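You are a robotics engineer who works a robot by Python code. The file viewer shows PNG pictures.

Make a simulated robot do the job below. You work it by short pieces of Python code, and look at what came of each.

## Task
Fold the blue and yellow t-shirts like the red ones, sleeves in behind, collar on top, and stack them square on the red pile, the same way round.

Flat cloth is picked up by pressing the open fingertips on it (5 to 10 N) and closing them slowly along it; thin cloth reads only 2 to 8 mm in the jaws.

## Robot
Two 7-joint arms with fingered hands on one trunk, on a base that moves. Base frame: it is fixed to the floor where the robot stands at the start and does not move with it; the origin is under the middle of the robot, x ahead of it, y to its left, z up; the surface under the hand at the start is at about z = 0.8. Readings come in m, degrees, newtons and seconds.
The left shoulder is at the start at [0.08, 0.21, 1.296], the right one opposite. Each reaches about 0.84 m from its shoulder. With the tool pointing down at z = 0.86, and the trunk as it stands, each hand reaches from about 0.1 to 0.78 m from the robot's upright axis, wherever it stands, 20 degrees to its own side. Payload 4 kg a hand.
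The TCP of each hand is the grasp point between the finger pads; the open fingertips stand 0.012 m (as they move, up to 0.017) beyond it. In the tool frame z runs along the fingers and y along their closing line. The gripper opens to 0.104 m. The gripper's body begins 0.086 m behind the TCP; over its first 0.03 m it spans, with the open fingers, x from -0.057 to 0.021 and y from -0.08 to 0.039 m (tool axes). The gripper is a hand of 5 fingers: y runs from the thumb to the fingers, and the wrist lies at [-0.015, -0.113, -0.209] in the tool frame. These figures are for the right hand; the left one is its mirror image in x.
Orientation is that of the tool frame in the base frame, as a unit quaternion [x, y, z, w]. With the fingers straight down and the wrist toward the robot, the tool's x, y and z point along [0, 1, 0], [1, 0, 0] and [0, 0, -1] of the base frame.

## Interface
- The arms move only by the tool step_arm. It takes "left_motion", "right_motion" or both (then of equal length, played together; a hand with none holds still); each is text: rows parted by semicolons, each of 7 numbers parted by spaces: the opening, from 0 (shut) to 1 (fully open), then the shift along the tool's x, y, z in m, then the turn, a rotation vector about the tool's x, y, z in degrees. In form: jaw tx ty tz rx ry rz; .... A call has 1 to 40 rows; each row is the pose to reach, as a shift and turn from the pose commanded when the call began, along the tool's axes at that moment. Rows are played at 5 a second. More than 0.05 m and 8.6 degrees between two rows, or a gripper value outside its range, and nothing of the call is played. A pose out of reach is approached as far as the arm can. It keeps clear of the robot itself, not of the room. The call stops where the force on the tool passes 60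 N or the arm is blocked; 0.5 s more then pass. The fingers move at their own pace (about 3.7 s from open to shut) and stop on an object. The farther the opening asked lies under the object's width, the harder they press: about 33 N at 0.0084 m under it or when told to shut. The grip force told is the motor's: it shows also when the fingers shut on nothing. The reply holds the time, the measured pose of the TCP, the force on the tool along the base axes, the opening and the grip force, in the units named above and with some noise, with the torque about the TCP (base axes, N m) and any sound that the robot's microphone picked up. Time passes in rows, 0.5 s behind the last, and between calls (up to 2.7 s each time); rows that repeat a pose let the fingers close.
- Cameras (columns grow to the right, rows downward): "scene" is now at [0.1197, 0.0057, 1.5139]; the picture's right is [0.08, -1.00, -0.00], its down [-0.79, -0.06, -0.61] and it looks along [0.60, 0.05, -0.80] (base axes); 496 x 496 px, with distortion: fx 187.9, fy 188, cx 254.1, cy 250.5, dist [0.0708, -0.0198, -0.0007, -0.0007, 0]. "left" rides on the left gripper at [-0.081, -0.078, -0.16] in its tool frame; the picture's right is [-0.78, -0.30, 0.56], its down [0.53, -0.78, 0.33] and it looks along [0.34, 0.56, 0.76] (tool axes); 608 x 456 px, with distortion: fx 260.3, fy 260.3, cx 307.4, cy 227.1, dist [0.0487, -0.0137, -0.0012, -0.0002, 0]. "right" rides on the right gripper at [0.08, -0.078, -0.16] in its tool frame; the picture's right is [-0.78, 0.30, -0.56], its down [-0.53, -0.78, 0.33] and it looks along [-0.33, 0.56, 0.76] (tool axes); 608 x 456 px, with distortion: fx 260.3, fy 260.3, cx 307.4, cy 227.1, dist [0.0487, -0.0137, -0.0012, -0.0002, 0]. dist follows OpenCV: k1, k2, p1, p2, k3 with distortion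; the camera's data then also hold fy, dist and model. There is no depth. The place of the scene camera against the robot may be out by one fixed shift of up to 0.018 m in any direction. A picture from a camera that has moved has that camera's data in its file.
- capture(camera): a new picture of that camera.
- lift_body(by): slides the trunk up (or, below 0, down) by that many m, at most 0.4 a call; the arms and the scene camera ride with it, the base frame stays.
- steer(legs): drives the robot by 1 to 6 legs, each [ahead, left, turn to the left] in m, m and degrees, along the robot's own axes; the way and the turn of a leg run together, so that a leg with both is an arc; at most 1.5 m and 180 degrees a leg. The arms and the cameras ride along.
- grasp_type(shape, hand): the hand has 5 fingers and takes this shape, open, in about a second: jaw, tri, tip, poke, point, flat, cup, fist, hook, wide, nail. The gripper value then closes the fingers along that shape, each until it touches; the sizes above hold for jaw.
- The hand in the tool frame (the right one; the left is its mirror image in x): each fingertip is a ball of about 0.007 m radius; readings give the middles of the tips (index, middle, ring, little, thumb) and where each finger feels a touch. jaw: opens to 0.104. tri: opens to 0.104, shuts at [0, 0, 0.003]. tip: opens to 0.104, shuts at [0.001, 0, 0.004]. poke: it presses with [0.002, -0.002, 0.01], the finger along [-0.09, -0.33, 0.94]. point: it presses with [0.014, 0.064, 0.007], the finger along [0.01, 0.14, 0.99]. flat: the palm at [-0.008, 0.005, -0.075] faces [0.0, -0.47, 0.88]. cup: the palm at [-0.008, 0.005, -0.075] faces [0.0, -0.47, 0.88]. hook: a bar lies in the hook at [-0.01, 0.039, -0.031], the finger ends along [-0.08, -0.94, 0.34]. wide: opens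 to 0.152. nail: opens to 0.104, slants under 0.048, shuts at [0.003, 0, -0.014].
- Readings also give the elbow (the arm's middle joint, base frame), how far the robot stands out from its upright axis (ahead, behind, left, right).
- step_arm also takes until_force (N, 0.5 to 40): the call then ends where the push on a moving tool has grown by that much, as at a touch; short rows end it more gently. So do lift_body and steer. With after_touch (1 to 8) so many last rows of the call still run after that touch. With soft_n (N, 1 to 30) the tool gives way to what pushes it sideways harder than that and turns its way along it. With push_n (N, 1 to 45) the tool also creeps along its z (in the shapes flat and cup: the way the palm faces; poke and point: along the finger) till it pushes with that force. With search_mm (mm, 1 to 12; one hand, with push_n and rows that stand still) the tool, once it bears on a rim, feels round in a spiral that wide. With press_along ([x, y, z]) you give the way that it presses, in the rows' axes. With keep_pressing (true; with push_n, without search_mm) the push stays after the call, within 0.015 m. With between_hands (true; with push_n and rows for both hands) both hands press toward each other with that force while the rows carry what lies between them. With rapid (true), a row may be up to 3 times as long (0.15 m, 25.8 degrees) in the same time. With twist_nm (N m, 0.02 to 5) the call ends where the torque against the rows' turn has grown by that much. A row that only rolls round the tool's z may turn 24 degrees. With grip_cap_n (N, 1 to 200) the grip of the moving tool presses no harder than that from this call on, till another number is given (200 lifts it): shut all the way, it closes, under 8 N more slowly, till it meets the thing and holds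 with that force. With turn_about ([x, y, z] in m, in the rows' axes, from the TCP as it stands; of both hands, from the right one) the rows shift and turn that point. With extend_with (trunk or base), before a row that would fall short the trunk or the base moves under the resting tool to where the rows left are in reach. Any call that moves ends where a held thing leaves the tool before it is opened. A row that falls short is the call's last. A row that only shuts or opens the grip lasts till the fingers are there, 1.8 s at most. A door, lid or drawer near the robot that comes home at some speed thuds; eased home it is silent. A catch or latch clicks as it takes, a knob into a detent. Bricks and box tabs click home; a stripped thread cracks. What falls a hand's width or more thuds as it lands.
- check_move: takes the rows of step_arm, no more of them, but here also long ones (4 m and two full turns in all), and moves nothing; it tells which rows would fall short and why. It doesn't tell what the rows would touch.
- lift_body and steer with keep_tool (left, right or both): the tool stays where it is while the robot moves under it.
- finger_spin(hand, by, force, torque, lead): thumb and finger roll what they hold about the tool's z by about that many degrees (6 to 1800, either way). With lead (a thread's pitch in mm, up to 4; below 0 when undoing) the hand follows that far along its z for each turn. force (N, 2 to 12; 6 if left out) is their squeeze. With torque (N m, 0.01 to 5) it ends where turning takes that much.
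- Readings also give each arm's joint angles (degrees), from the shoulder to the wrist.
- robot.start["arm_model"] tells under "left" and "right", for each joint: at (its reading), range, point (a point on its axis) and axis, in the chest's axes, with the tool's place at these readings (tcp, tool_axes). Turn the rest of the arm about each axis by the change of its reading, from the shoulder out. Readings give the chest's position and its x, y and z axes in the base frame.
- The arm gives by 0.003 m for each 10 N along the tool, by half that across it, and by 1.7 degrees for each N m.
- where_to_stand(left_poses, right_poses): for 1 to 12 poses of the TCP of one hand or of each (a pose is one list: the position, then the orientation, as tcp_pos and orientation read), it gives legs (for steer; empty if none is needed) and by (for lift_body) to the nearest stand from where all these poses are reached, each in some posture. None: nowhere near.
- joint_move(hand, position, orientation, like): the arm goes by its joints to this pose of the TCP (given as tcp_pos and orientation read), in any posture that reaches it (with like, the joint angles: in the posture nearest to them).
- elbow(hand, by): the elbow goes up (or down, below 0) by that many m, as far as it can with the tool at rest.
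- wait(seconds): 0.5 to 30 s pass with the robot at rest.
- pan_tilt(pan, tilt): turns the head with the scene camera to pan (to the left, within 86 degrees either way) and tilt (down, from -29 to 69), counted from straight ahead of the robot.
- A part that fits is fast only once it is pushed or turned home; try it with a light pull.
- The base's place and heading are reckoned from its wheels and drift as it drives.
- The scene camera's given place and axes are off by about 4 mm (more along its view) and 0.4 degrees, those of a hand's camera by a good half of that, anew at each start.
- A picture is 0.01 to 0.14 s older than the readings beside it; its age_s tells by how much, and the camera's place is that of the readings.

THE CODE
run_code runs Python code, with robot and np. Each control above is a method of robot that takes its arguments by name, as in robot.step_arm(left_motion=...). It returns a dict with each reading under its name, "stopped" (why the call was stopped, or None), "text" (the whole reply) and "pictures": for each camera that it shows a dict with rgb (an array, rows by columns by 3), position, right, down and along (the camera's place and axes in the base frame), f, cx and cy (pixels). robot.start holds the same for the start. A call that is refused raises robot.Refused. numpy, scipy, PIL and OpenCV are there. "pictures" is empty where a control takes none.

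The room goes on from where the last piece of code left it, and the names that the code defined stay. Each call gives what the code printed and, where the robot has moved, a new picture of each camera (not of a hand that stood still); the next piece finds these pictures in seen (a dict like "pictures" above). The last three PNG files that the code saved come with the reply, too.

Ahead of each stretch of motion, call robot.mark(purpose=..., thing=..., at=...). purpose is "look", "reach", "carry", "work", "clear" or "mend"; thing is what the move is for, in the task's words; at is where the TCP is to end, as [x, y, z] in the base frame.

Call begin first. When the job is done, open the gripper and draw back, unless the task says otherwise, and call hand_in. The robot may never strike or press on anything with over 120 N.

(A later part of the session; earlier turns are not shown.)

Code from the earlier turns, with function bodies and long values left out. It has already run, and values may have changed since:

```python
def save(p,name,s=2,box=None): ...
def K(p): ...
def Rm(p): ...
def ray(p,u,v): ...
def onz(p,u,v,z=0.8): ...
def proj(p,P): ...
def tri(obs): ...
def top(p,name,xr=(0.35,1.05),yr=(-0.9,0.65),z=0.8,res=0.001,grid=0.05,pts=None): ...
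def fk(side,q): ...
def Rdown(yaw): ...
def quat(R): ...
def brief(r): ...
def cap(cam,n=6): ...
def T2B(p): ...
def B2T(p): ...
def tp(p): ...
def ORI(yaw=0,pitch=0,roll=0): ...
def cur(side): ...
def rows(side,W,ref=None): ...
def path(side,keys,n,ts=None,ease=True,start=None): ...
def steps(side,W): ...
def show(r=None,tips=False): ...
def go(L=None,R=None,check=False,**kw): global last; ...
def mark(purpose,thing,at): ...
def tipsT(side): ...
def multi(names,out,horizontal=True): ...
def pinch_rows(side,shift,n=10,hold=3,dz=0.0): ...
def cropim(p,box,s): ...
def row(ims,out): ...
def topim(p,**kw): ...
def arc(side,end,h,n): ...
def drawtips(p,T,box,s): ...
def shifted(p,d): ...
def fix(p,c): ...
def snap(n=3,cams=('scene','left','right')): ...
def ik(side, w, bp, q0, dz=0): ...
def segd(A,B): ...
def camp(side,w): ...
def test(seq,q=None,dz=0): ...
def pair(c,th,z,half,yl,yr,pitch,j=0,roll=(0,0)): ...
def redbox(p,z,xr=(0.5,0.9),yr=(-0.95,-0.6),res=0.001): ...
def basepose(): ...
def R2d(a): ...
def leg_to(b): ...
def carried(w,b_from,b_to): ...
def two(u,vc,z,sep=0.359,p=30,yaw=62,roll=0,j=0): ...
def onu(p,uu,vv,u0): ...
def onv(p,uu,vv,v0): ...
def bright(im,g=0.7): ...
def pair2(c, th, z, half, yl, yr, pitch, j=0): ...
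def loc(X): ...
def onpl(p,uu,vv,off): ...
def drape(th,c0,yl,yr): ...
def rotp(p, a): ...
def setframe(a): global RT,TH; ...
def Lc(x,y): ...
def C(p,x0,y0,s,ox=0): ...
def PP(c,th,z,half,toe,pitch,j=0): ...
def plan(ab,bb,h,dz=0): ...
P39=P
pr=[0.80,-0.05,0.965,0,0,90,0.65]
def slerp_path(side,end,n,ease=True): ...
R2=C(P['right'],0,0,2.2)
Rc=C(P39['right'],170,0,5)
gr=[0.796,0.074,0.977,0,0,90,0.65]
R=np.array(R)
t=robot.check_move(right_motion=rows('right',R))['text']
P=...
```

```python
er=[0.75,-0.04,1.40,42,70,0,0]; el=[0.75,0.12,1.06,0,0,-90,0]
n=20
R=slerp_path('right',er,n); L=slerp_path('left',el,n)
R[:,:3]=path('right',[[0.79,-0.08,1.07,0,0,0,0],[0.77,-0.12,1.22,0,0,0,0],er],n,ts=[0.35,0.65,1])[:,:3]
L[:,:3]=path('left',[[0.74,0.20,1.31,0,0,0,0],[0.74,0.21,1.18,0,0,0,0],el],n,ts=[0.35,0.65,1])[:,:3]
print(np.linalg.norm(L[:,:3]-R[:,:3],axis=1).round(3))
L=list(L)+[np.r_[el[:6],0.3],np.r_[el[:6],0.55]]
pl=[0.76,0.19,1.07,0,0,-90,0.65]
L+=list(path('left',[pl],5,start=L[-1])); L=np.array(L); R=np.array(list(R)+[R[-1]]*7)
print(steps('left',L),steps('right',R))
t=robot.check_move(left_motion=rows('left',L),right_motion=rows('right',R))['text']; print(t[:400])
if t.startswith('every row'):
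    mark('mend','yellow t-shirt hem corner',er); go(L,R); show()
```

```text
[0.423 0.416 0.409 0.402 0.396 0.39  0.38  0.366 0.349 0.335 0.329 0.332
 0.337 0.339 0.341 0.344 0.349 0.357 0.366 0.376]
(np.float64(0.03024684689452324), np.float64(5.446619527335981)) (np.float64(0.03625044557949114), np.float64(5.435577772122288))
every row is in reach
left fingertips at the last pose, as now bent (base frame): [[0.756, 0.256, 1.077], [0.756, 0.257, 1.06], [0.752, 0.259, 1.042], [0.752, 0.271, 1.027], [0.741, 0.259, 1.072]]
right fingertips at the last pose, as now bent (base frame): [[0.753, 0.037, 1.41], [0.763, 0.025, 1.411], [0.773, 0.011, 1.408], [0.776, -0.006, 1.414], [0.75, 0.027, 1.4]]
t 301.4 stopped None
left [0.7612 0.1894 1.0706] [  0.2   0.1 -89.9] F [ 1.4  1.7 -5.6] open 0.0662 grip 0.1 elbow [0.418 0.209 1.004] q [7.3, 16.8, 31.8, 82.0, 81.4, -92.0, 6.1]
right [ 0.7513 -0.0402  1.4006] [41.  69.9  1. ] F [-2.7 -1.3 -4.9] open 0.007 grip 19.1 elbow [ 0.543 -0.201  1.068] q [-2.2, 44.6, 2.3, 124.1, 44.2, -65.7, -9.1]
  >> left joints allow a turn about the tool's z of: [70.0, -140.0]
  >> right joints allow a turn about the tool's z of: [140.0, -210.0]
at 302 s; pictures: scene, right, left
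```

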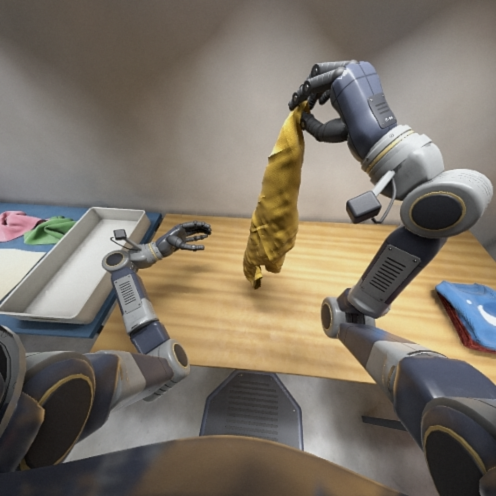

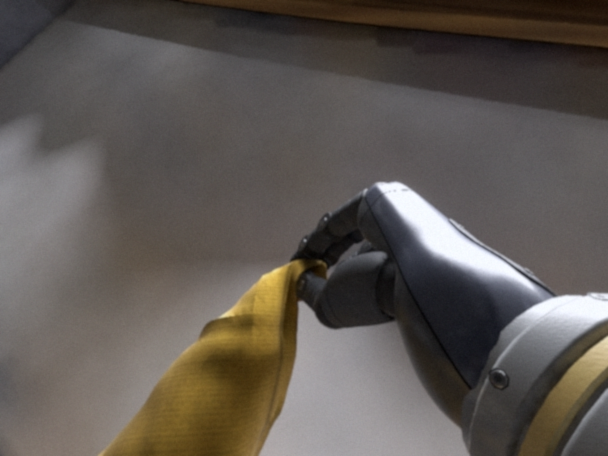

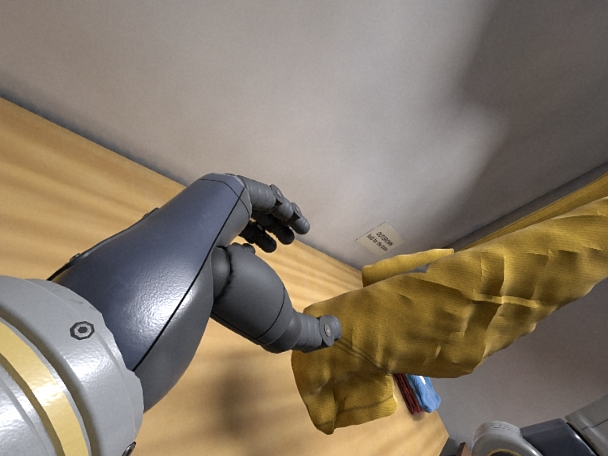

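```python
P=snap(6); P42=P
bright(cropim(P['left'],(270,140,608,456),3.6),0.55).save('b.png')
bright(cropim(P['scene'],(215,90,335,300),5.5),0.55).save('a.png')
bright(cropim(P['right'],(60,230,360,456),3),0.55).save('c.png')
```

```text
at 306 s; pictures: b.png, a.png, c.png
```

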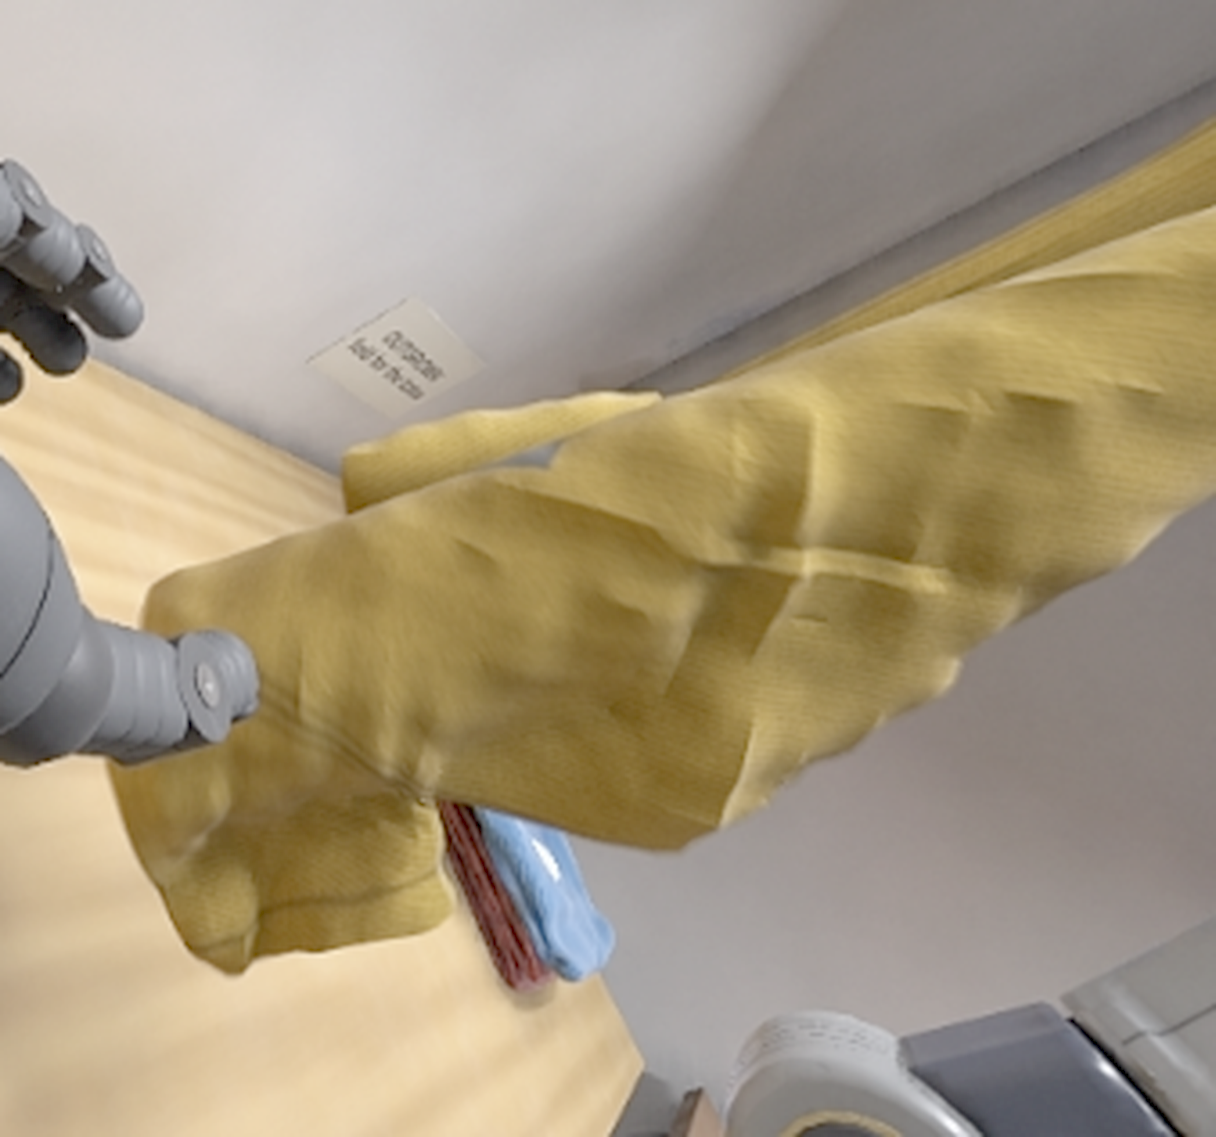

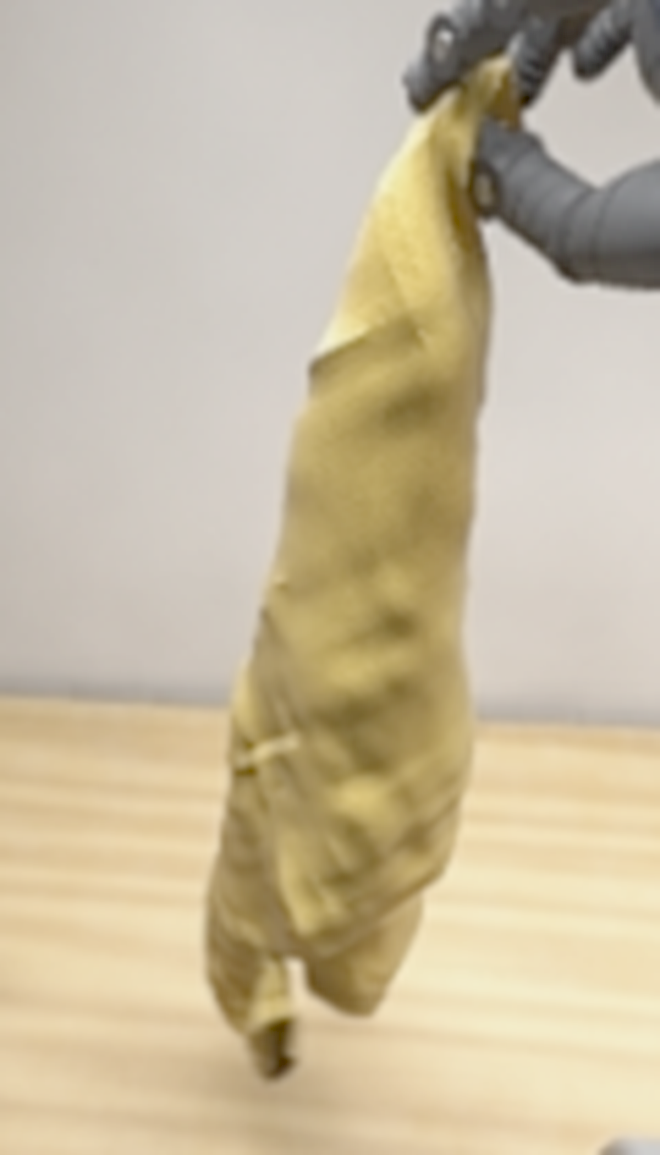

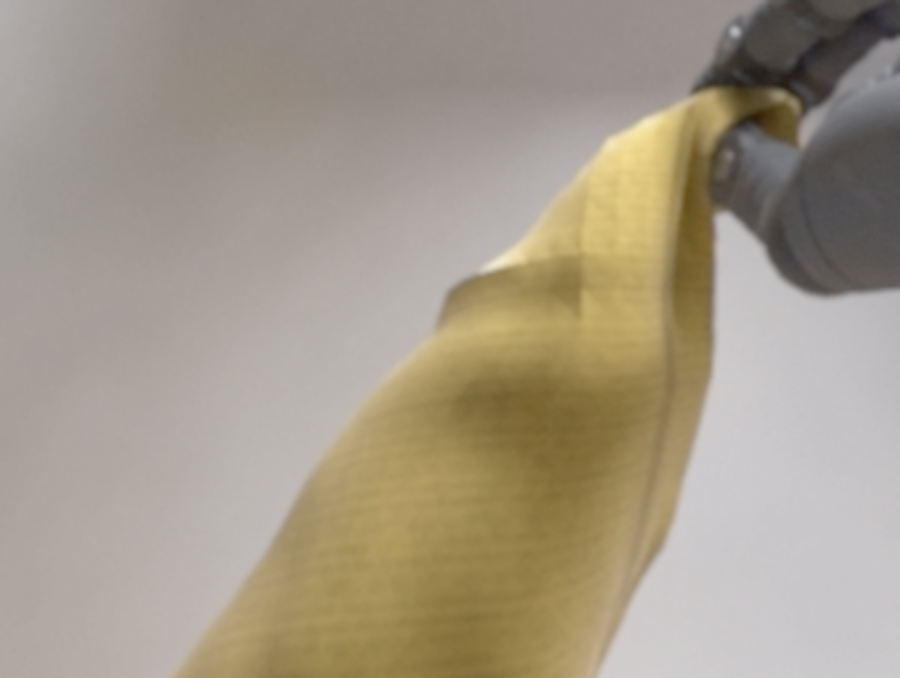

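```python
Lc=C(P['left'],270,140,3.6); Sc=C(P['scene'],215,90,5.5); g=cur('right')[:3]
for n,o in [('cuff tip',[Lc(235,972),Sc(275,1078)]),('armpit',[Lc(435,800),Sc(290,960)]),('corner a',[Lc(690,850),Sc(445,875)]),('corner b',[Lc(690,850),Sc(330,950)]),('corner c',[Lc(690,850),Sc(400,905)]),('crease',[Lc(945,580),Sc(298,745)]),('crease2',[Lc(800,560),Sc(240,760)]),('r sleeve',[Lc(345,458),Sc(370,1012)])]:
    X,e=tri(o); print(n,X.round(3),e,np.linalg.norm(X-g).round(3))
for q in [(690,850),(600,838),(760,800),(860,745),(955,680),(1130,560)]:
    d=ray(*Lc(*q)); o=np.array(P['left']['position'])
    print(q,[(tuple((o+d*t).round(2)),tuple(((proj(P['scene'],o+d*t)[0]+0.5-[215,90])*5.5).round(0))) for t in (0.32,0.37,0.42)])
```

```text
cuff tip [ 0.678 -0.009  0.94 ] [array([ 0.1, -0.4]), array([-0.1,  0.1])] 0.468
armpit [ 0.703 -0.012  1.033] [array([ 0.1, -0.5]), array([-0. ,  0.2])] 0.372
corner a [ 0.683 -0.08   1.104] [array([  2.7, -20.3]), array([-1.8,  8.9])] 0.306
corner b [ 0.668 -0.03   1.097] [array([ 0.1, -1.3]), array([-0.1,  0.5])] 0.315
corner c [ 0.677 -0.06   1.101] [array([  1.2, -13.5]), array([-1.1,  5.6])] 0.309
crease [ 0.706 -0.007  1.197] [array([ 0.1, -0.5]), array([0. , 0.2])] 0.212
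crease2 [0.721 0.019 1.169] [array([ 0.2, -0.7]), array([0. , 0.3])] 0.241
r sleeve [ 0.768 -0.047  1.017] [array([ 1.8, 50.3]), array([ -3.7, -22.3])] 0.384
(690, 850) [((np.float64(0.67), np.float64(0.03), np.float64(1.1)), (np.float64(207.0), np.float64(933.0))), ((np.float64(0.67), np.float64(-0.02), np.float64(1.1)), (np.float64(309.0), np.float64(952.0))), ((np.float64(0.67), np.float64(-0.07), np.float64(1.09)), (np.float64(410.0), np.float64(970.0)))]
(600, 838) [((np.float64(0.68), np.float64(0.03), np.float64(1.09)), (np.float64(203.0), np.float64(939.0))), ((np.float64(0.68), np.float64(-0.02), np.float64(1.08)), (np.float64(300.0), np.float64(958.0))), ((np.float64(0.68), np.float64(-0.06), np.float64(1.07)), (np.float64(394.0), np.float64(976.0)))]
(760, 800) [((np.float64(0.67), np.float64(0.03), np.float64(1.13)), (np.float64(213.0), np.float64(899.0))), ((np.float64(0.67), np.float64(-0.02), np.float64(1.12)), (np.float64(319.0), np.float64(913.0))), ((np.float64(0.67), np.float64(-0.07), np.float64(1.12)), (np.float64(426.0), np.float64(927.0)))]
(860, 745) [((np.float64(0.68), np.float64(0.03), np.float64(1.15)), (np.float64(216.0), np.float64(856.0))), ((np.float64(0.68), np.float64(-0.02), np.float64(1.15)), (np.float64(328.0), np.float64(864.0))), ((np.float64(0.68), np.float64(-0.07), np.float64(1.15)), (np.float64(441.0), np.float64(871.0)))]
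(955, 680) [((np.float64(0.68), np.float64(0.03), np.float64(1.18)), (np.float64(214.0), np.float64(808.0))), ((np.float64(0.68), np.float64(-0.02), np.float64(1.18)), (np.float64(331.0), np.float64(807.0))), ((np.float64(0.68), np.float64(-0.07), np.float64(1.19)), (np.float64(451.0), np.float64(807.0)))]
(1130, 560) [((np.float64(0.69), np.float64(0.03), np.float64(1.22)), (np.float64(199.0), np.float64(718.0))), ((np.float64(0.69), np.float64(-0.01), np.float64(1.23)), (np.float64(322.0), np.float64(700.0))), ((np.float64(0.7), np.float64(-0.06), np.float64(1.24)), (np.float64(452.0), np.float64(682.0)))]
at 306 s; pictures: none, as the robot has not moved
```

```python
for e in ([0.72,0.03,1.37,110,65,0,0],[0.72,0.0,1.35,130,60,0,0],[0.68,0.0,1.35,145,60,0,0],[0.66,-0.05,1.35,160,70,0,0],[0.75,-0.15,1.36,-40,70,0,0],[0.75,-0.25,1.36,-70,70,0,0]):
    R=slerp_path('right',e,18)
    t=robot.check_move(right_motion=rows('right',R))['text']; print(e,t.split('\nright fingertips')[0][:330])
```

```text
[0.72, 0.03, 1.37, 110, 65, 0, 0] every row is in reach
[0.72, 0.0, 1.35, 130, 60, 0, 0] every row is in reach
[0.68, 0.0, 1.35, 145, 60, 0, 0] every row is in reach
[0.66, -0.05, 1.35, 160, 70, 0, 0] right hand would fall short: row 17, 18 (row 17: joint 5, 6 at its end (1 is at the shoulder); short by 0.005 m and 7.0 degrees; no clear posture reaches the last pose from here; it does with the base 0.1 m ahead and 0.0 to the left; it does with the tool turned by [6.0, 9.0, -10.0] degrees about the base axes; with extend_with 
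[0.75, -0.15, 1.36, -40, 70, 0, 0] every row is in reach
[0.75, -0.25, 1.36, -70, 70, 0, 0] every row is in reach
at 306 s; pictures: scene
```

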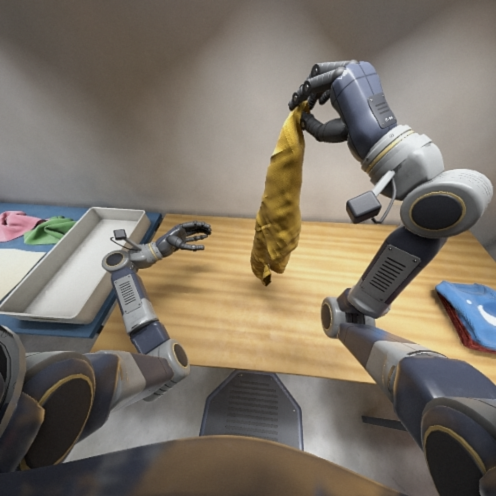

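```python
e=[0.68,0.0,1.36,143,60,0,0]
R=slerp_path('right',e,18); L=path('left',[[0.76,0.17,1.07,0,0,-90,0.65]],18)
t=robot.check_move(right_motion=rows('right',R))['text']; print(t[:200], steps('right',R))
if t.startswith('every row'):
    mark('mend','yellow t-shirt hem corner',e); go(None,R); show()
```

```text
every row is in reach
right fingertips at the last pose, as now bent (base frame): [[0.665, 0.063, 1.367], [0.675, 0.076, 1.368], [0.688, 0.087, 1.366], [0.704, 0.094, 1.373], [0.676, 0.062, 1.36]] (np.float64(0.0059293407538317635), np.float64(6.58783485357851))
t 310.3 stopped None
left [0.7612 0.1896 1.0705] [  0.2   0.1 -89.9] F [ 1.9  1.2 -5.6] open 0.0662 grip 0.0 elbow [0.417 0.209 1.005] q [7.3, 16.7, 31.8, 82.0, 81.5, -92.0, 6.0]
right [6.7950e-01 3.0000e-04 1.3598e+00] [1.429e+02 5.970e+01 1.000e-01] F [-0.7 -1.2 -2.7] open 0.0067 grip 19.1 elbow [ 0.635 -0.234  1.216] q [2.9, 77.8, -29.5, 45.5, 145.1, -114.7, -55.9]
  >> right joints allow a turn about the tool's z of: [130.0, 0.0]
at 310 s; pictures: scene, right
```

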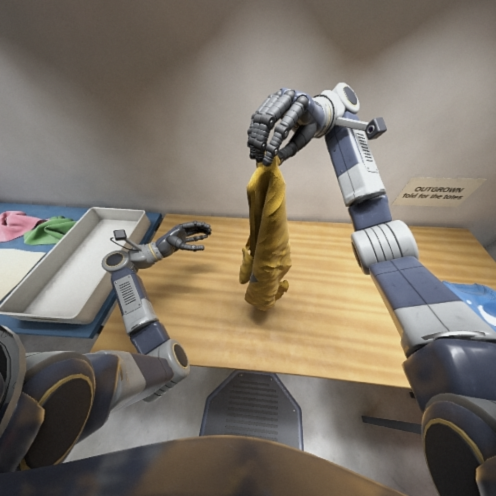

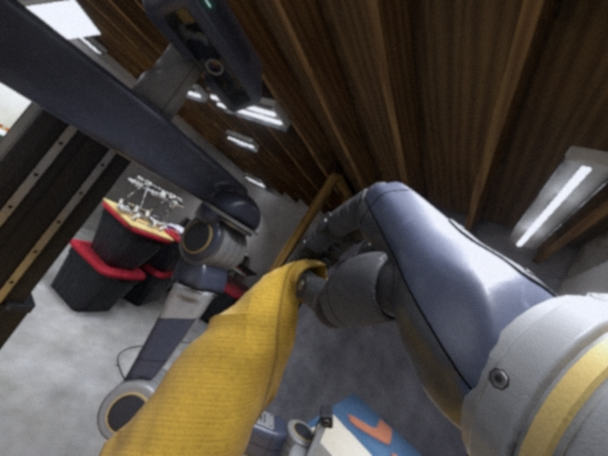

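```python
P=snap(5); P43=P
bright(cropim(P['left'],(270,120,608,456),3.4),0.55).save('b.png')
bright(cropim(P['scene'],(200,110,330,330),5),0.55).save('a.png')
```

```text
at 311 s; pictures: b.png, a.png
```

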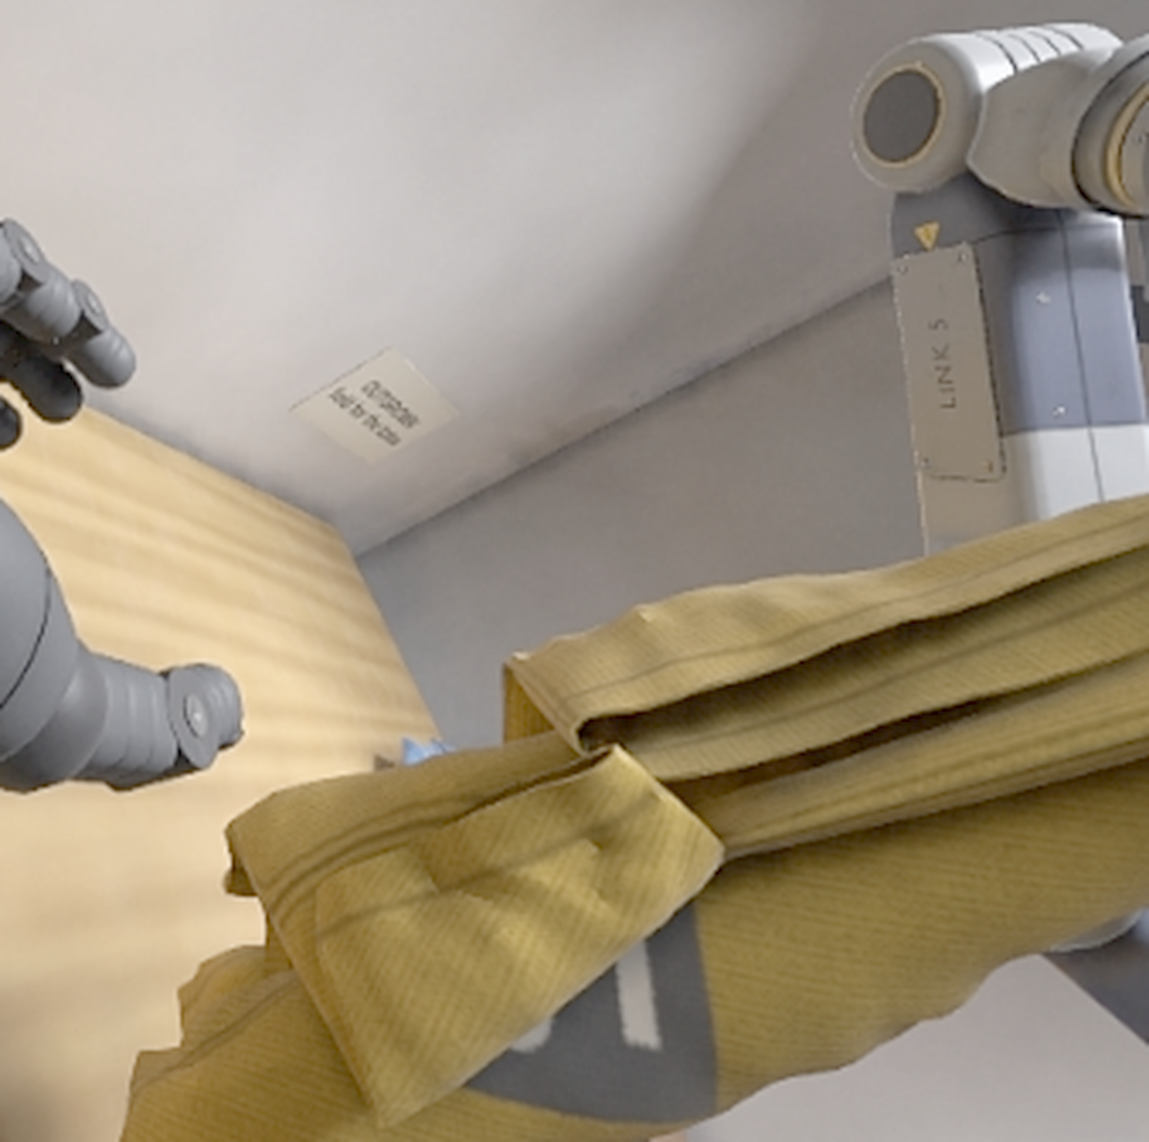

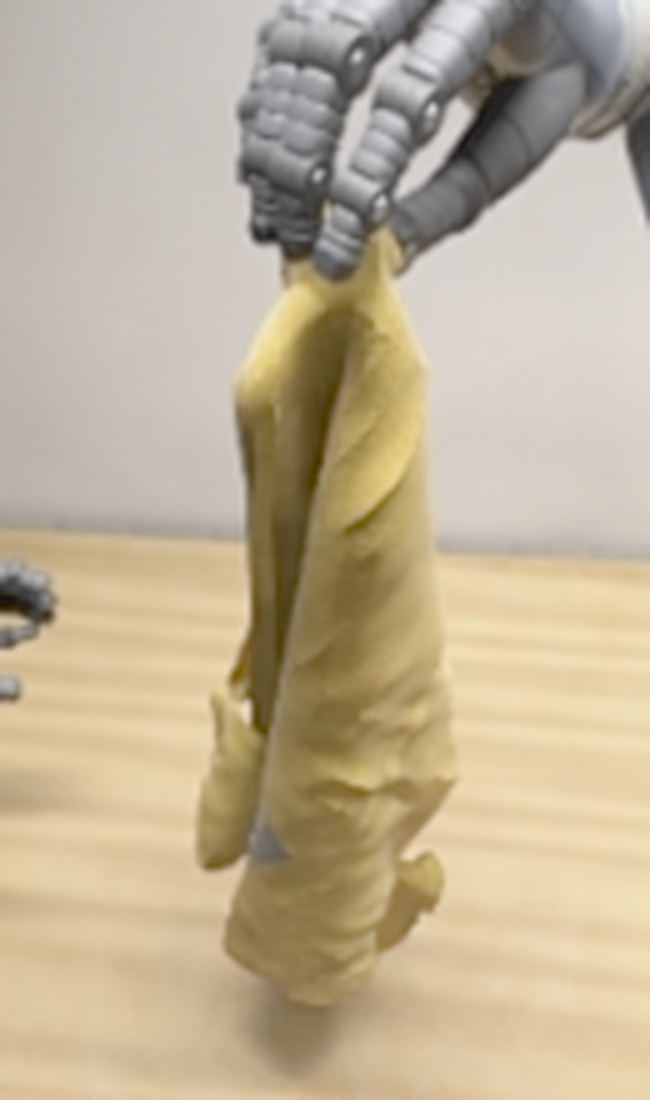

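```python
Lc=C(P['left'],270,120,3.4); Sc=C(P['scene'],200,110,5); g=cur('right')[:3]
for n,o in [('hem corner',[Lc(580,738),Sc(235,690)]),('hem corner2',[Lc(580,722),Sc(232,675)]),('cuff corner',[Lc(615,745),Sc(218,688)]),('cuff low',[Lc(385,1125),Sc(210,868)]),('sleeve c',[Lc(722,858),Sc(262,740)]),('print',[Lc(715,1110),Sc(287,858)])]:
    X,e=tri(o); print(n,X.round(3),e,np.linalg.norm(X-g).round(3))
o=np.array(P['left']['position']); print(o)
for q in [(580,735),(508,660),(690,695),(690,778),(900,620),(900,710)]:
    d=ray(*Lc(*q))
    print(q,[((o+d*t).round(3).tolist(),((proj(P['scene'],o+d*t)[0]+0.5-[200,110])*5).round(0).tolist()) for t in (0.28,0.31,0.34)])
```

```text
hem corner [0.703 0.049 1.109] [array([ 0.1, -0.8]), array([-0. ,  0.3])] 0.256
hem corner2 [0.708 0.051 1.113] [array([ 0.4, -2.9]), array([-0.1,  1. ])] 0.253
cuff corner [0.698 0.057 1.117] [array([ 0.1, -0.5]), array([-0. ,  0.2])] 0.25
cuff low [0.64  0.06  1.017] [array([ 0.1, -2.7]), array([-0.3,  0.6])] 0.35
sleeve c [0.665 0.03  1.121] [array([0., 2.]), array([ 0.1, -0.6])] 0.241
print [0.617 0.013 1.085] [array([0.1, 0.5]), array([ 0. , -0.1])] 0.282
[0.67999999 0.3463142  1.15127925]
(580, 735) [([0.701, 0.07, 1.112], [196.0, 688.0]), ([0.704, 0.04, 1.108], [250.0, 693.0]), ([0.706, 0.011, 1.104], [304.0, 698.0])]
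(508, 660) [([0.724, 0.073, 1.106], [195.0, 663.0]), ([0.729, 0.044, 1.101], [248.0, 665.0]), ([0.733, 0.015, 1.097], [299.0, 668.0])]
(690, 695) [([0.701, 0.067, 1.14], [197.0, 656.0]), ([0.703, 0.037, 1.139], [254.0, 658.0]), ([0.705, 0.008, 1.138], [312.0, 660.0])]
(690, 778) [([0.685, 0.067, 1.129], [194.0, 693.0]), ([0.685, 0.037, 1.127], [252.0, 699.0]), ([0.686, 0.007, 1.125], [309.0, 704.0])]
(900, 620) [([0.699, 0.069, 1.187], [186.0, 595.0]), ([0.701, 0.04, 1.191], [248.0, 590.0]), ([0.703, 0.01, 1.195], [310.0, 585.0])]
(900, 710) [([0.683, 0.067, 1.175], [187.0, 636.0]), ([0.683, 0.037, 1.178], [249.0, 636.0]), ([0.683, 0.008, 1.181], [312.0, 636.0])]
at 311 s; pictures: none, as the robot has not moved
```

```python
pl=[0.715,0.10,1.138,0,0,-90,0.5]
L=path('left',[pl],7)
t=robot.check_move(left_motion=rows('left',L))['text']; print(t[:100])
if t.startswith('every row'):
    mark('reach','yellow t-shirt hem corner',pl); go(L); show()
    P=snap(5); P44=P
    bright(cropim(P['left'],(240,120,608,456),3.2),0.55).save('b.png')
```

```text
every row is in reach
left fingertips at the last pose, as now bent (base frame): [[0.743, 0.165, 1.
t 313.0 stopped None
left [0.7151 0.1012 1.1375] [  0.2   0.1 -89.9] F [ 0.9  2.3 -6.7] open 0.0522 grip 0.0 elbow [0.349 0.201 0.996] q [-3.8, 4.1, 26.4, 107.7, 83.0, -77.2, 21.6]
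right [6.7900e-01 1.0000e-04 1.3593e+00] [143.   59.8  -0.2] F [-1.6 -0.9 -2.8] open 0.0067 grip 18.8 elbow [ 0.635 -0.234  1.216] q [2.9, 77.7, -29.5, 45.7, 145.1, -114.7, -56.0]
  >> left joints allow a turn about the tool's z of: [160.0, -180.0]
at 313 s; pictures: scene, left, b.png
```

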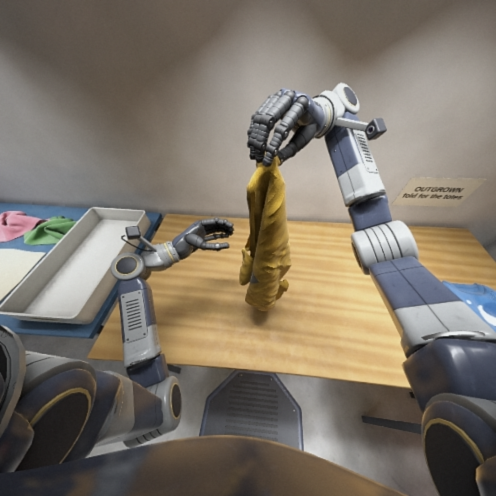

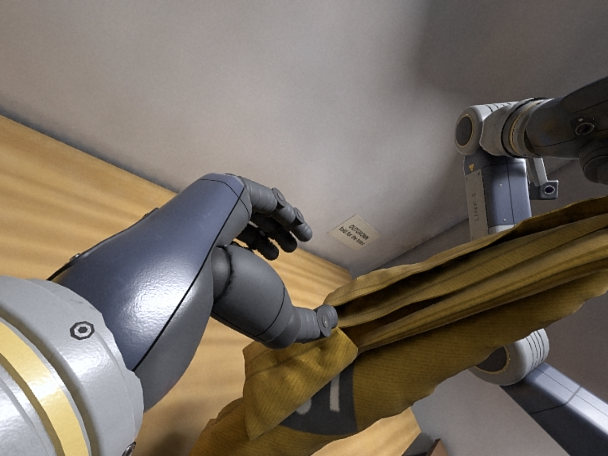

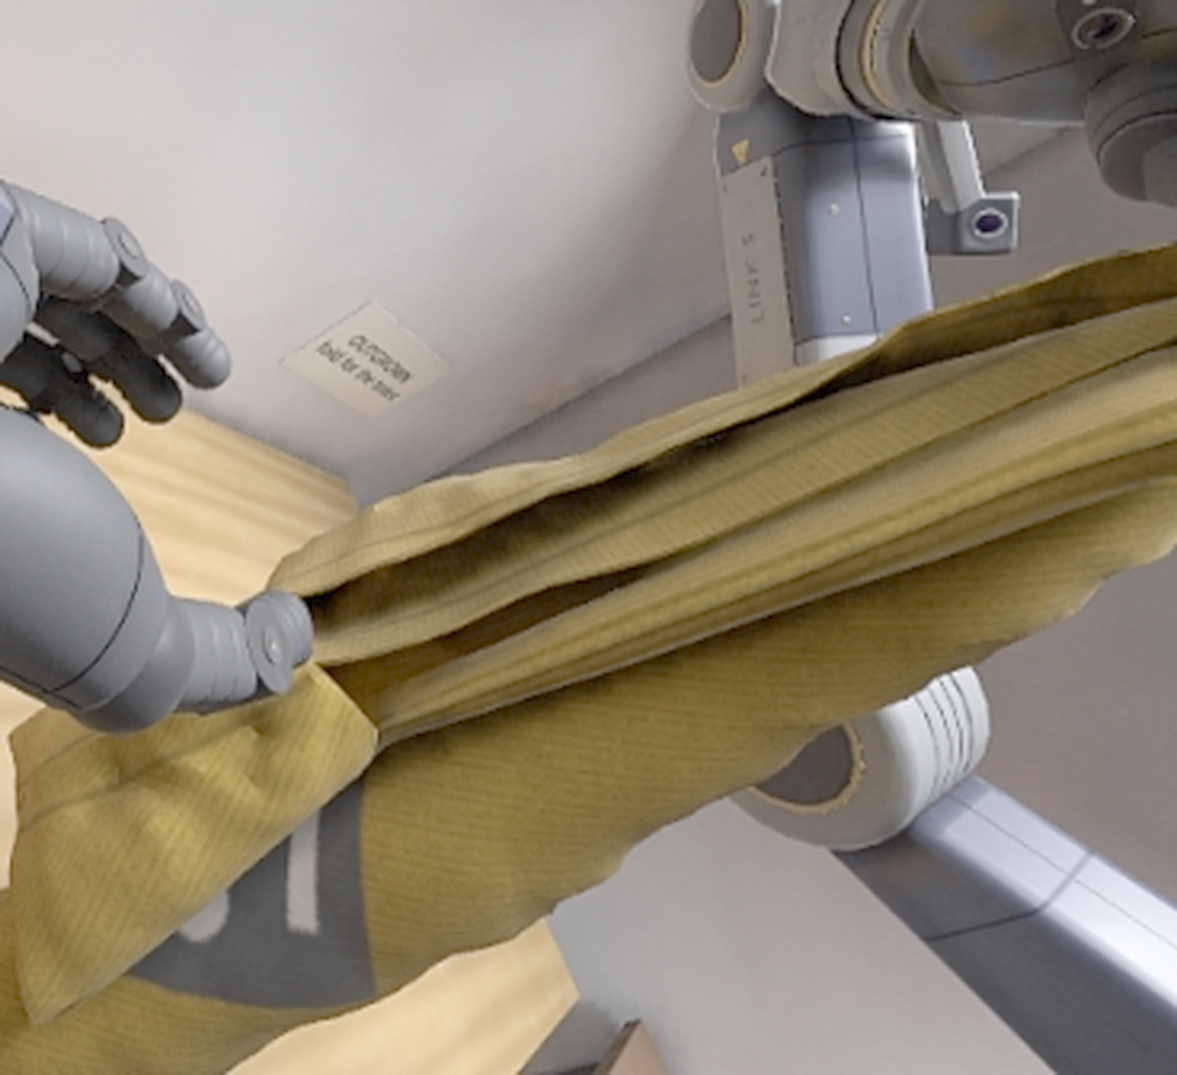

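```python
L2=C(P['left'],240,120,3.2)
def curve_match(ptsA,CA,polyB,CB):
    polyB=np.array(polyB,float); s=np.linspace(0,len(polyB)-1,200); Q=np.c_[np.interp(s,range(len(polyB)),polyB[:,0]),np.interp(s,range(len(polyB)),polyB[:,1])]
    for a in ptsA:
        best=min(((np.abs(np.concatenate(e)).sum(),X.round(3).tolist()) for X,e in (tri([CA(*a),CB(*q)]) for q in Q)))
        print('  ',a,best)
print('outer'); curve_match([(330,590),(400,562),(480,528),(560,495)],L2,[(582,722),(640,710),(720,685),(800,655),(900,620),(1000,595)],Lc)
print('inner'); curve_match([(330,665),(400,650),(480,618),(560,585)],L2,[(585,750),(640,778),(690,778),(800,750),(900,712),(1000,690)],Lc)
print('seam strip'); curve_match([(420,700),(500,655),(600,595)],L2,[(700,800),(800,770),(900,735),(1000,700),(1100,670)],Lc)
for n,o in [('sleeve c',[L2(380,738),Lc(722,858)]),('crease',[L2(378,500),Lc(640,607)]),('cuff corner',[L2(313,662),Lc(615,745)])]:
    X,e=tri(o); print(n,X.round(3),e)
```

```text
outer
   (330, 590) (np.float64(0.1), [0.705, 0.031, 1.124])
   (400, 562) (np.float64(0.1), [0.703, 0.029, 1.147])
   (480, 528) (np.float64(0.2), [0.703, 0.022, 1.17])
   (560, 495) (np.float64(0.2), [0.702, 0.019, 1.192])
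inner
   (330, 665) (np.float64(2.8000000000000003), [0.688, 0.026, 1.114])
   (400, 650) (np.float64(0.1), [0.685, 0.017, 1.132])
   (480, 618) (np.float64(0.30000000000000004), [0.683, 0.02, 1.158])
   (560, 585) (np.float64(0.1), [0.683, 0.012, 1.179])
seam strip
   (420, 700) (np.float64(5.199999999999999), [0.678, -0.015, 1.121])
   (500, 655) (np.float64(0.2), [0.678, -0.018, 1.148])
   (600, 595) (np.float64(0.1), [0.678, 0.003, 1.186])
sleeve c [0.666 0.03  1.122] [array([ 0.1, -1.2]), array([0.2, 1.2])]
crease [0.733 0.    1.14 ] [array([ 0.1, -0.5]), array([-0. ,  0.5])]
cuff corner [0.695 0.026 1.111] [array([ 0.2, -5.7]), array([0.6, 5.5])]
at 313 s; pictures: none, as the robot has not moved
```

```python
gl=[0.708,0.019,1.138,0,0,-90,0.48]
L=list(path('left',[gl],6))
for i in range(1,8): L.append(np.r_[gl[:6],0.48*(1-i/7)])
L+=[L[-1]]*2
L+=list(path('left',[[0.73,0.09,1.16,0,0,-90,0]],5,start=L[-1])); L=np.array(L)
t=robot.check_move(left_motion=rows('left',L))['text']; print(t[:100])
if t.startswith('every row'):
    mark('reach','yellow t-shirt hem corner',gl); go(L,grip_cap_n=19); show(tips=True)
    P=snap(3); P45=P
    bright(cropim(P['left'],(200,80,608,456),2.8),0.55).save('b.png')
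```

```text
every row is in reach
left fingertips at the last pose, as now bent (base frame): [[0.752, 0.154, 1.
t 318.6 stopped None
left [0.7298 0.0895 1.1604] [ -0.3  -0.  -90.2] F [ 1.6  1.5 -5.4] open 0.0048 grip 18.6 elbow [0.372 0.2   0.997] q [-4.0, 8.5, 24.2, 108.0, 79.8, -76.5, 26.4]
   tips [[-0.0077, 0.0096, 0.0036], [0.0118, 0.0082, 0.0028], [0.0273, 0.0052, 0.0004], [0.041, 0.0077, -0.0115], [-0.0014, -0.0024, 0.0007]]
right [6.7910e-01 3.0000e-04 1.3593e+00] [143.   59.8  -0.2] F [-1.5 -0.8 -2.9] open 0.0067 grip 18.7 elbow [ 0.635 -0.234  1.216] q [2.9, 77.7, -29.5, 45.7, 145.1, -114.6, -55.9]
   tips [[0.0049, 0.0121, 0.0049], [-0.0112, 0.0103, 0.0032], [-0.0276, 0.0066, -0.0001], [-0.0422, 0.0087, -0.0122], [0.0007, 0.0004, -0.0002]]
  >> left joints allow a turn about the tool's z of: [170.0, -180.0]
at 320 s; pictures: scene, left, b.png
```

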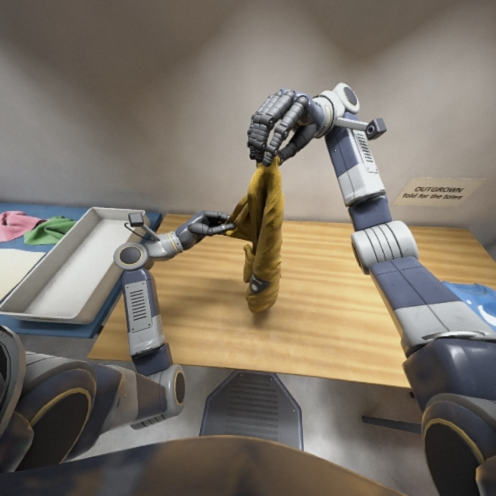

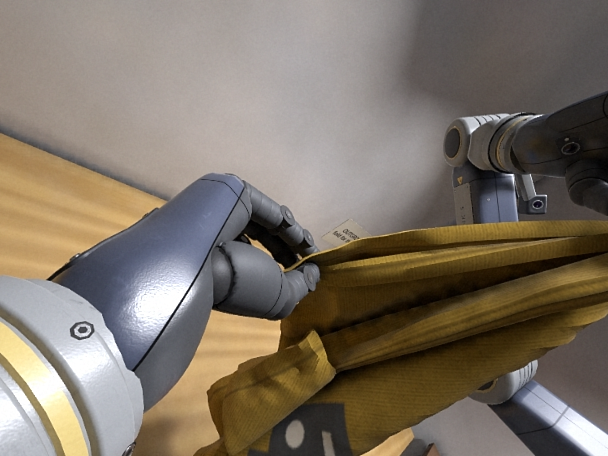

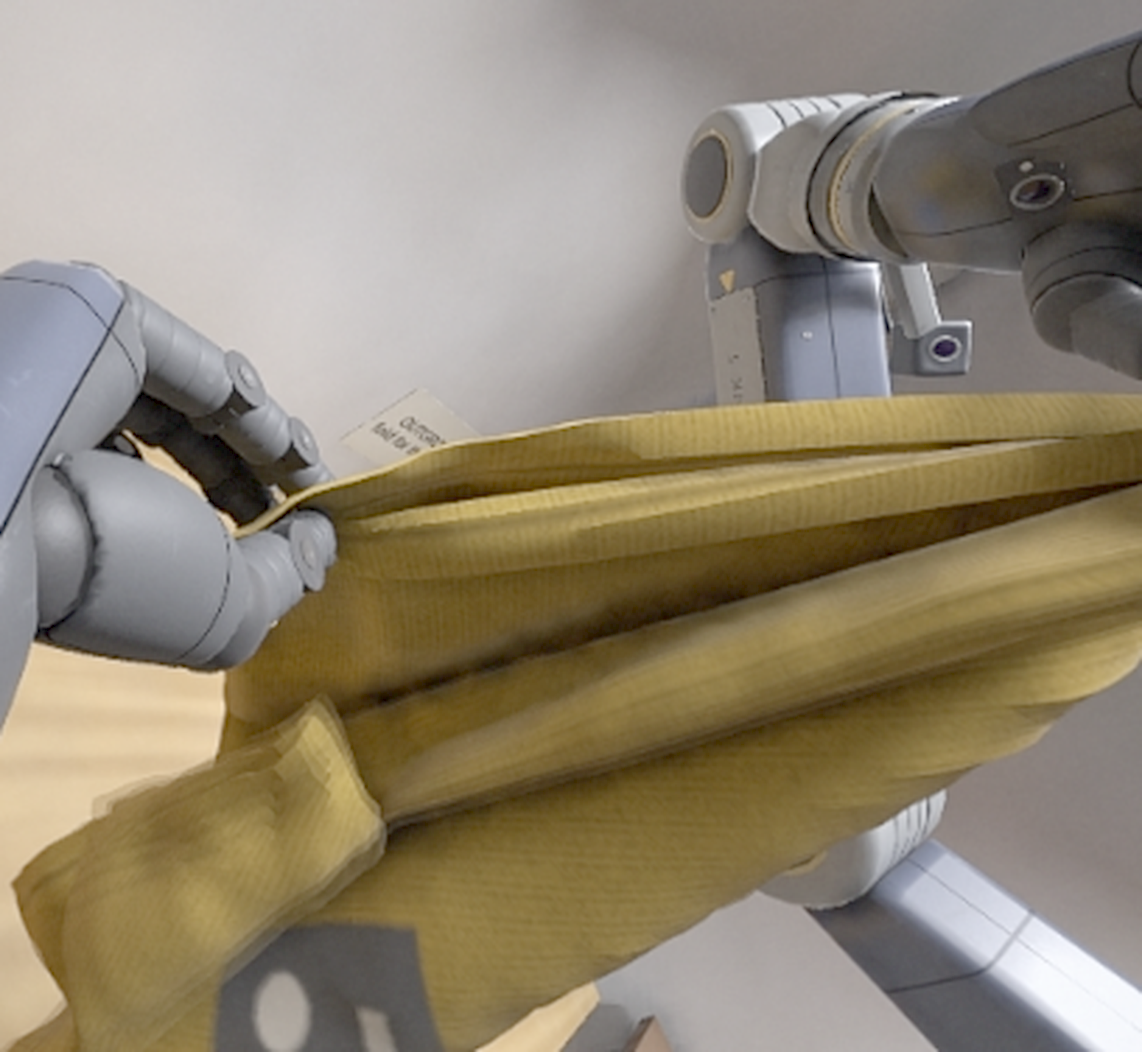

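```python
er=[0.66,-0.118,1.33,50,65,0,0]; el=[0.66,0.118,1.33,-50,65,0,0]
n=17
R=slerp_path('right',er,n); L=slerp_path('left',el,n)
L[:,:3]=path('left',[[0.71,0.135,1.24,0,0,0,0],el],n,ts=[0.5,1])[:,:3]
print(np.linalg.norm(L[:,:3]-R[:,:3],axis=1).round(3),steps('left',L),steps('right',R))
t=robot.check_move(left_motion=rows('left',L),right_motion=rows('right',R))['text']; print(t[:300])
if t.startswith('every row'):
    mark('mend','yellow t-shirt hem',el); go(L,R); show()
    P=snap(2); P46=P
    bright(cropim(P['scene'],(150,100,380,380),4),0.6).save('a.png')
```

```text
[0.223 0.222 0.221 0.221 0.222 0.223 0.224 0.224 0.224 0.224 0.225 0.227
 0.228 0.23  0.232 0.234 0.236] (np.float64(0.01421650982854026), np.float64(6.275785929494117)) (np.float64(0.008491279570059702), np.float64(6.40011789181985))
every row is in reach
left fingertips at the last pose, as now bent (base frame): [[0.648, 0.167, 1.337], [0.658, 0.18, 1.336], [0.667, 0.195, 1.334], [0.67, 0.212, 1.341], [0.646, 0.177, 1.328]]
right fingertips at the last pose, as now bent (base frame): [[0.67, -0.047, 1.339], [0.682, -0.058, 1.3
t 325.9 stopped None
left [0.6594 0.1171 1.3298] [-49.9  65.2  -0.1] F [ 4.7 -0.1 -7.3] open 0.0048 grip 19.0 elbow [0.487 0.215 1.031] q [5.5, 31.4, 26.7, 134.0, 79.3, -87.7, -19.7]
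right [ 0.6604 -0.1183  1.3305] [50.5 64.6 -0.2] F [-4.1  0.4 -4.5] open 0.0067 grip 18.8 elbow [ 0.422 -0.338  1.035] q [56.0, 32.9, -27.6, 133.6, 90.2, -62.8, -16.5]
  >> left joints allow a turn about the tool's z of: [200.0, -20.0]
  >> right joints allow a turn about the tool's z of: [20.0, -200.0]
at 327 s; pictures: scene, right, left, a.png
```

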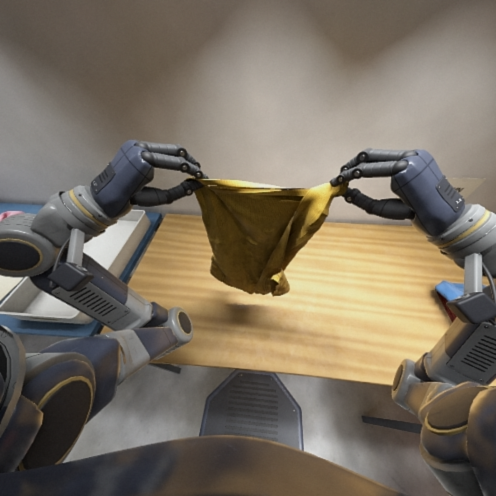

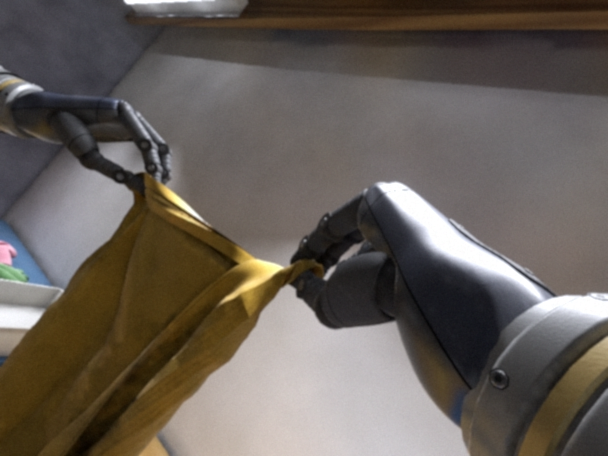

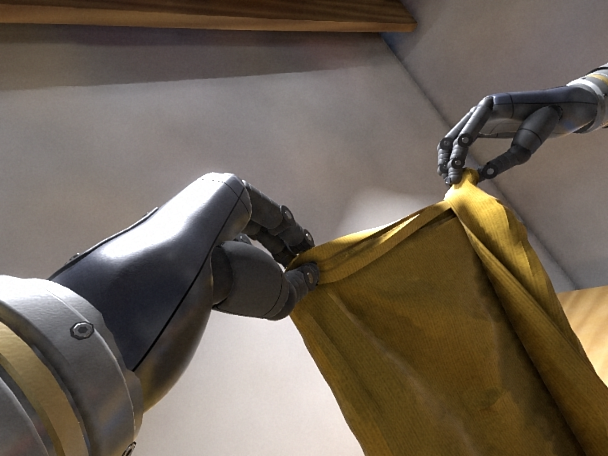

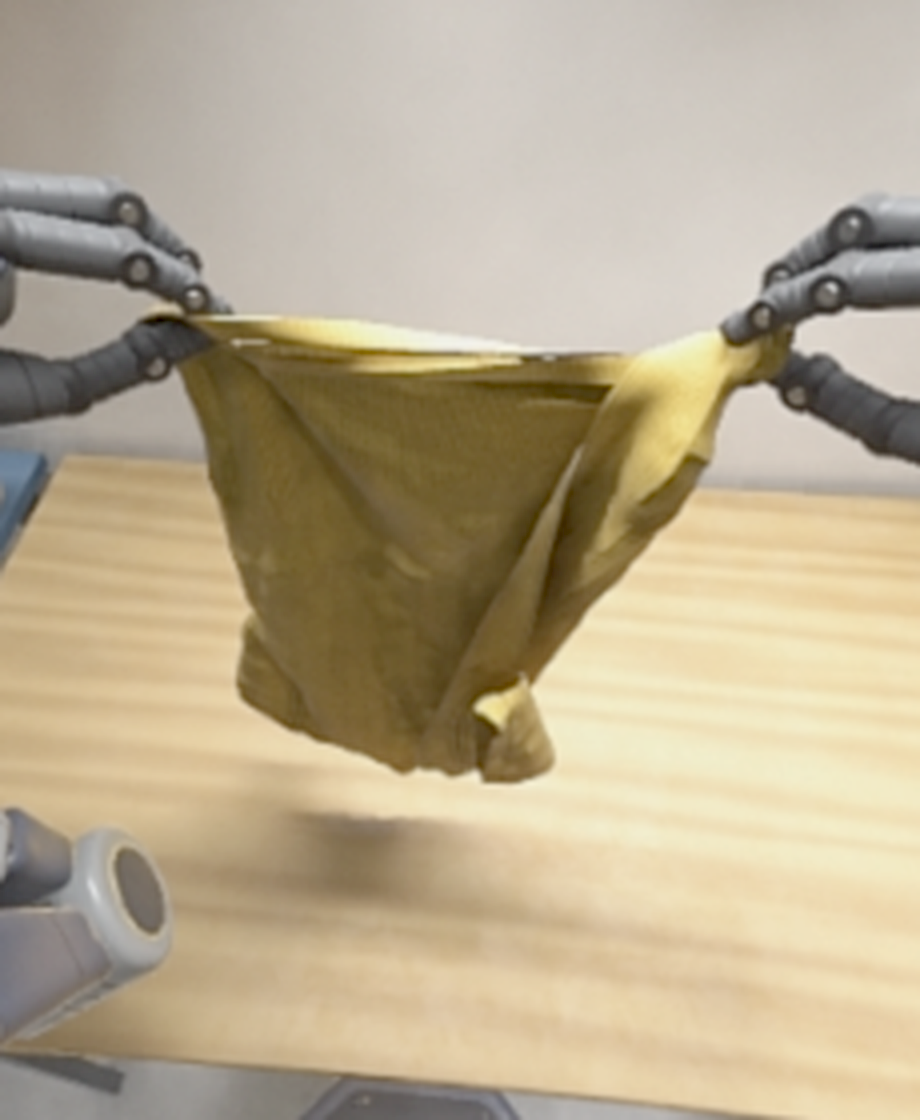

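```python
P=snap(6); P46=P
bright(cropim(P['scene'],(185,160,365,310),6.5),0.5).save('a.png')
row([bright(cropim(P['left'],(280,140,608,456),2.7),0.45),bright(cropim(P['right'],(0,140,340,456),2.7),0.45)],'b.png')
```

```text
at 327 s; pictures: a.png, b.png
```

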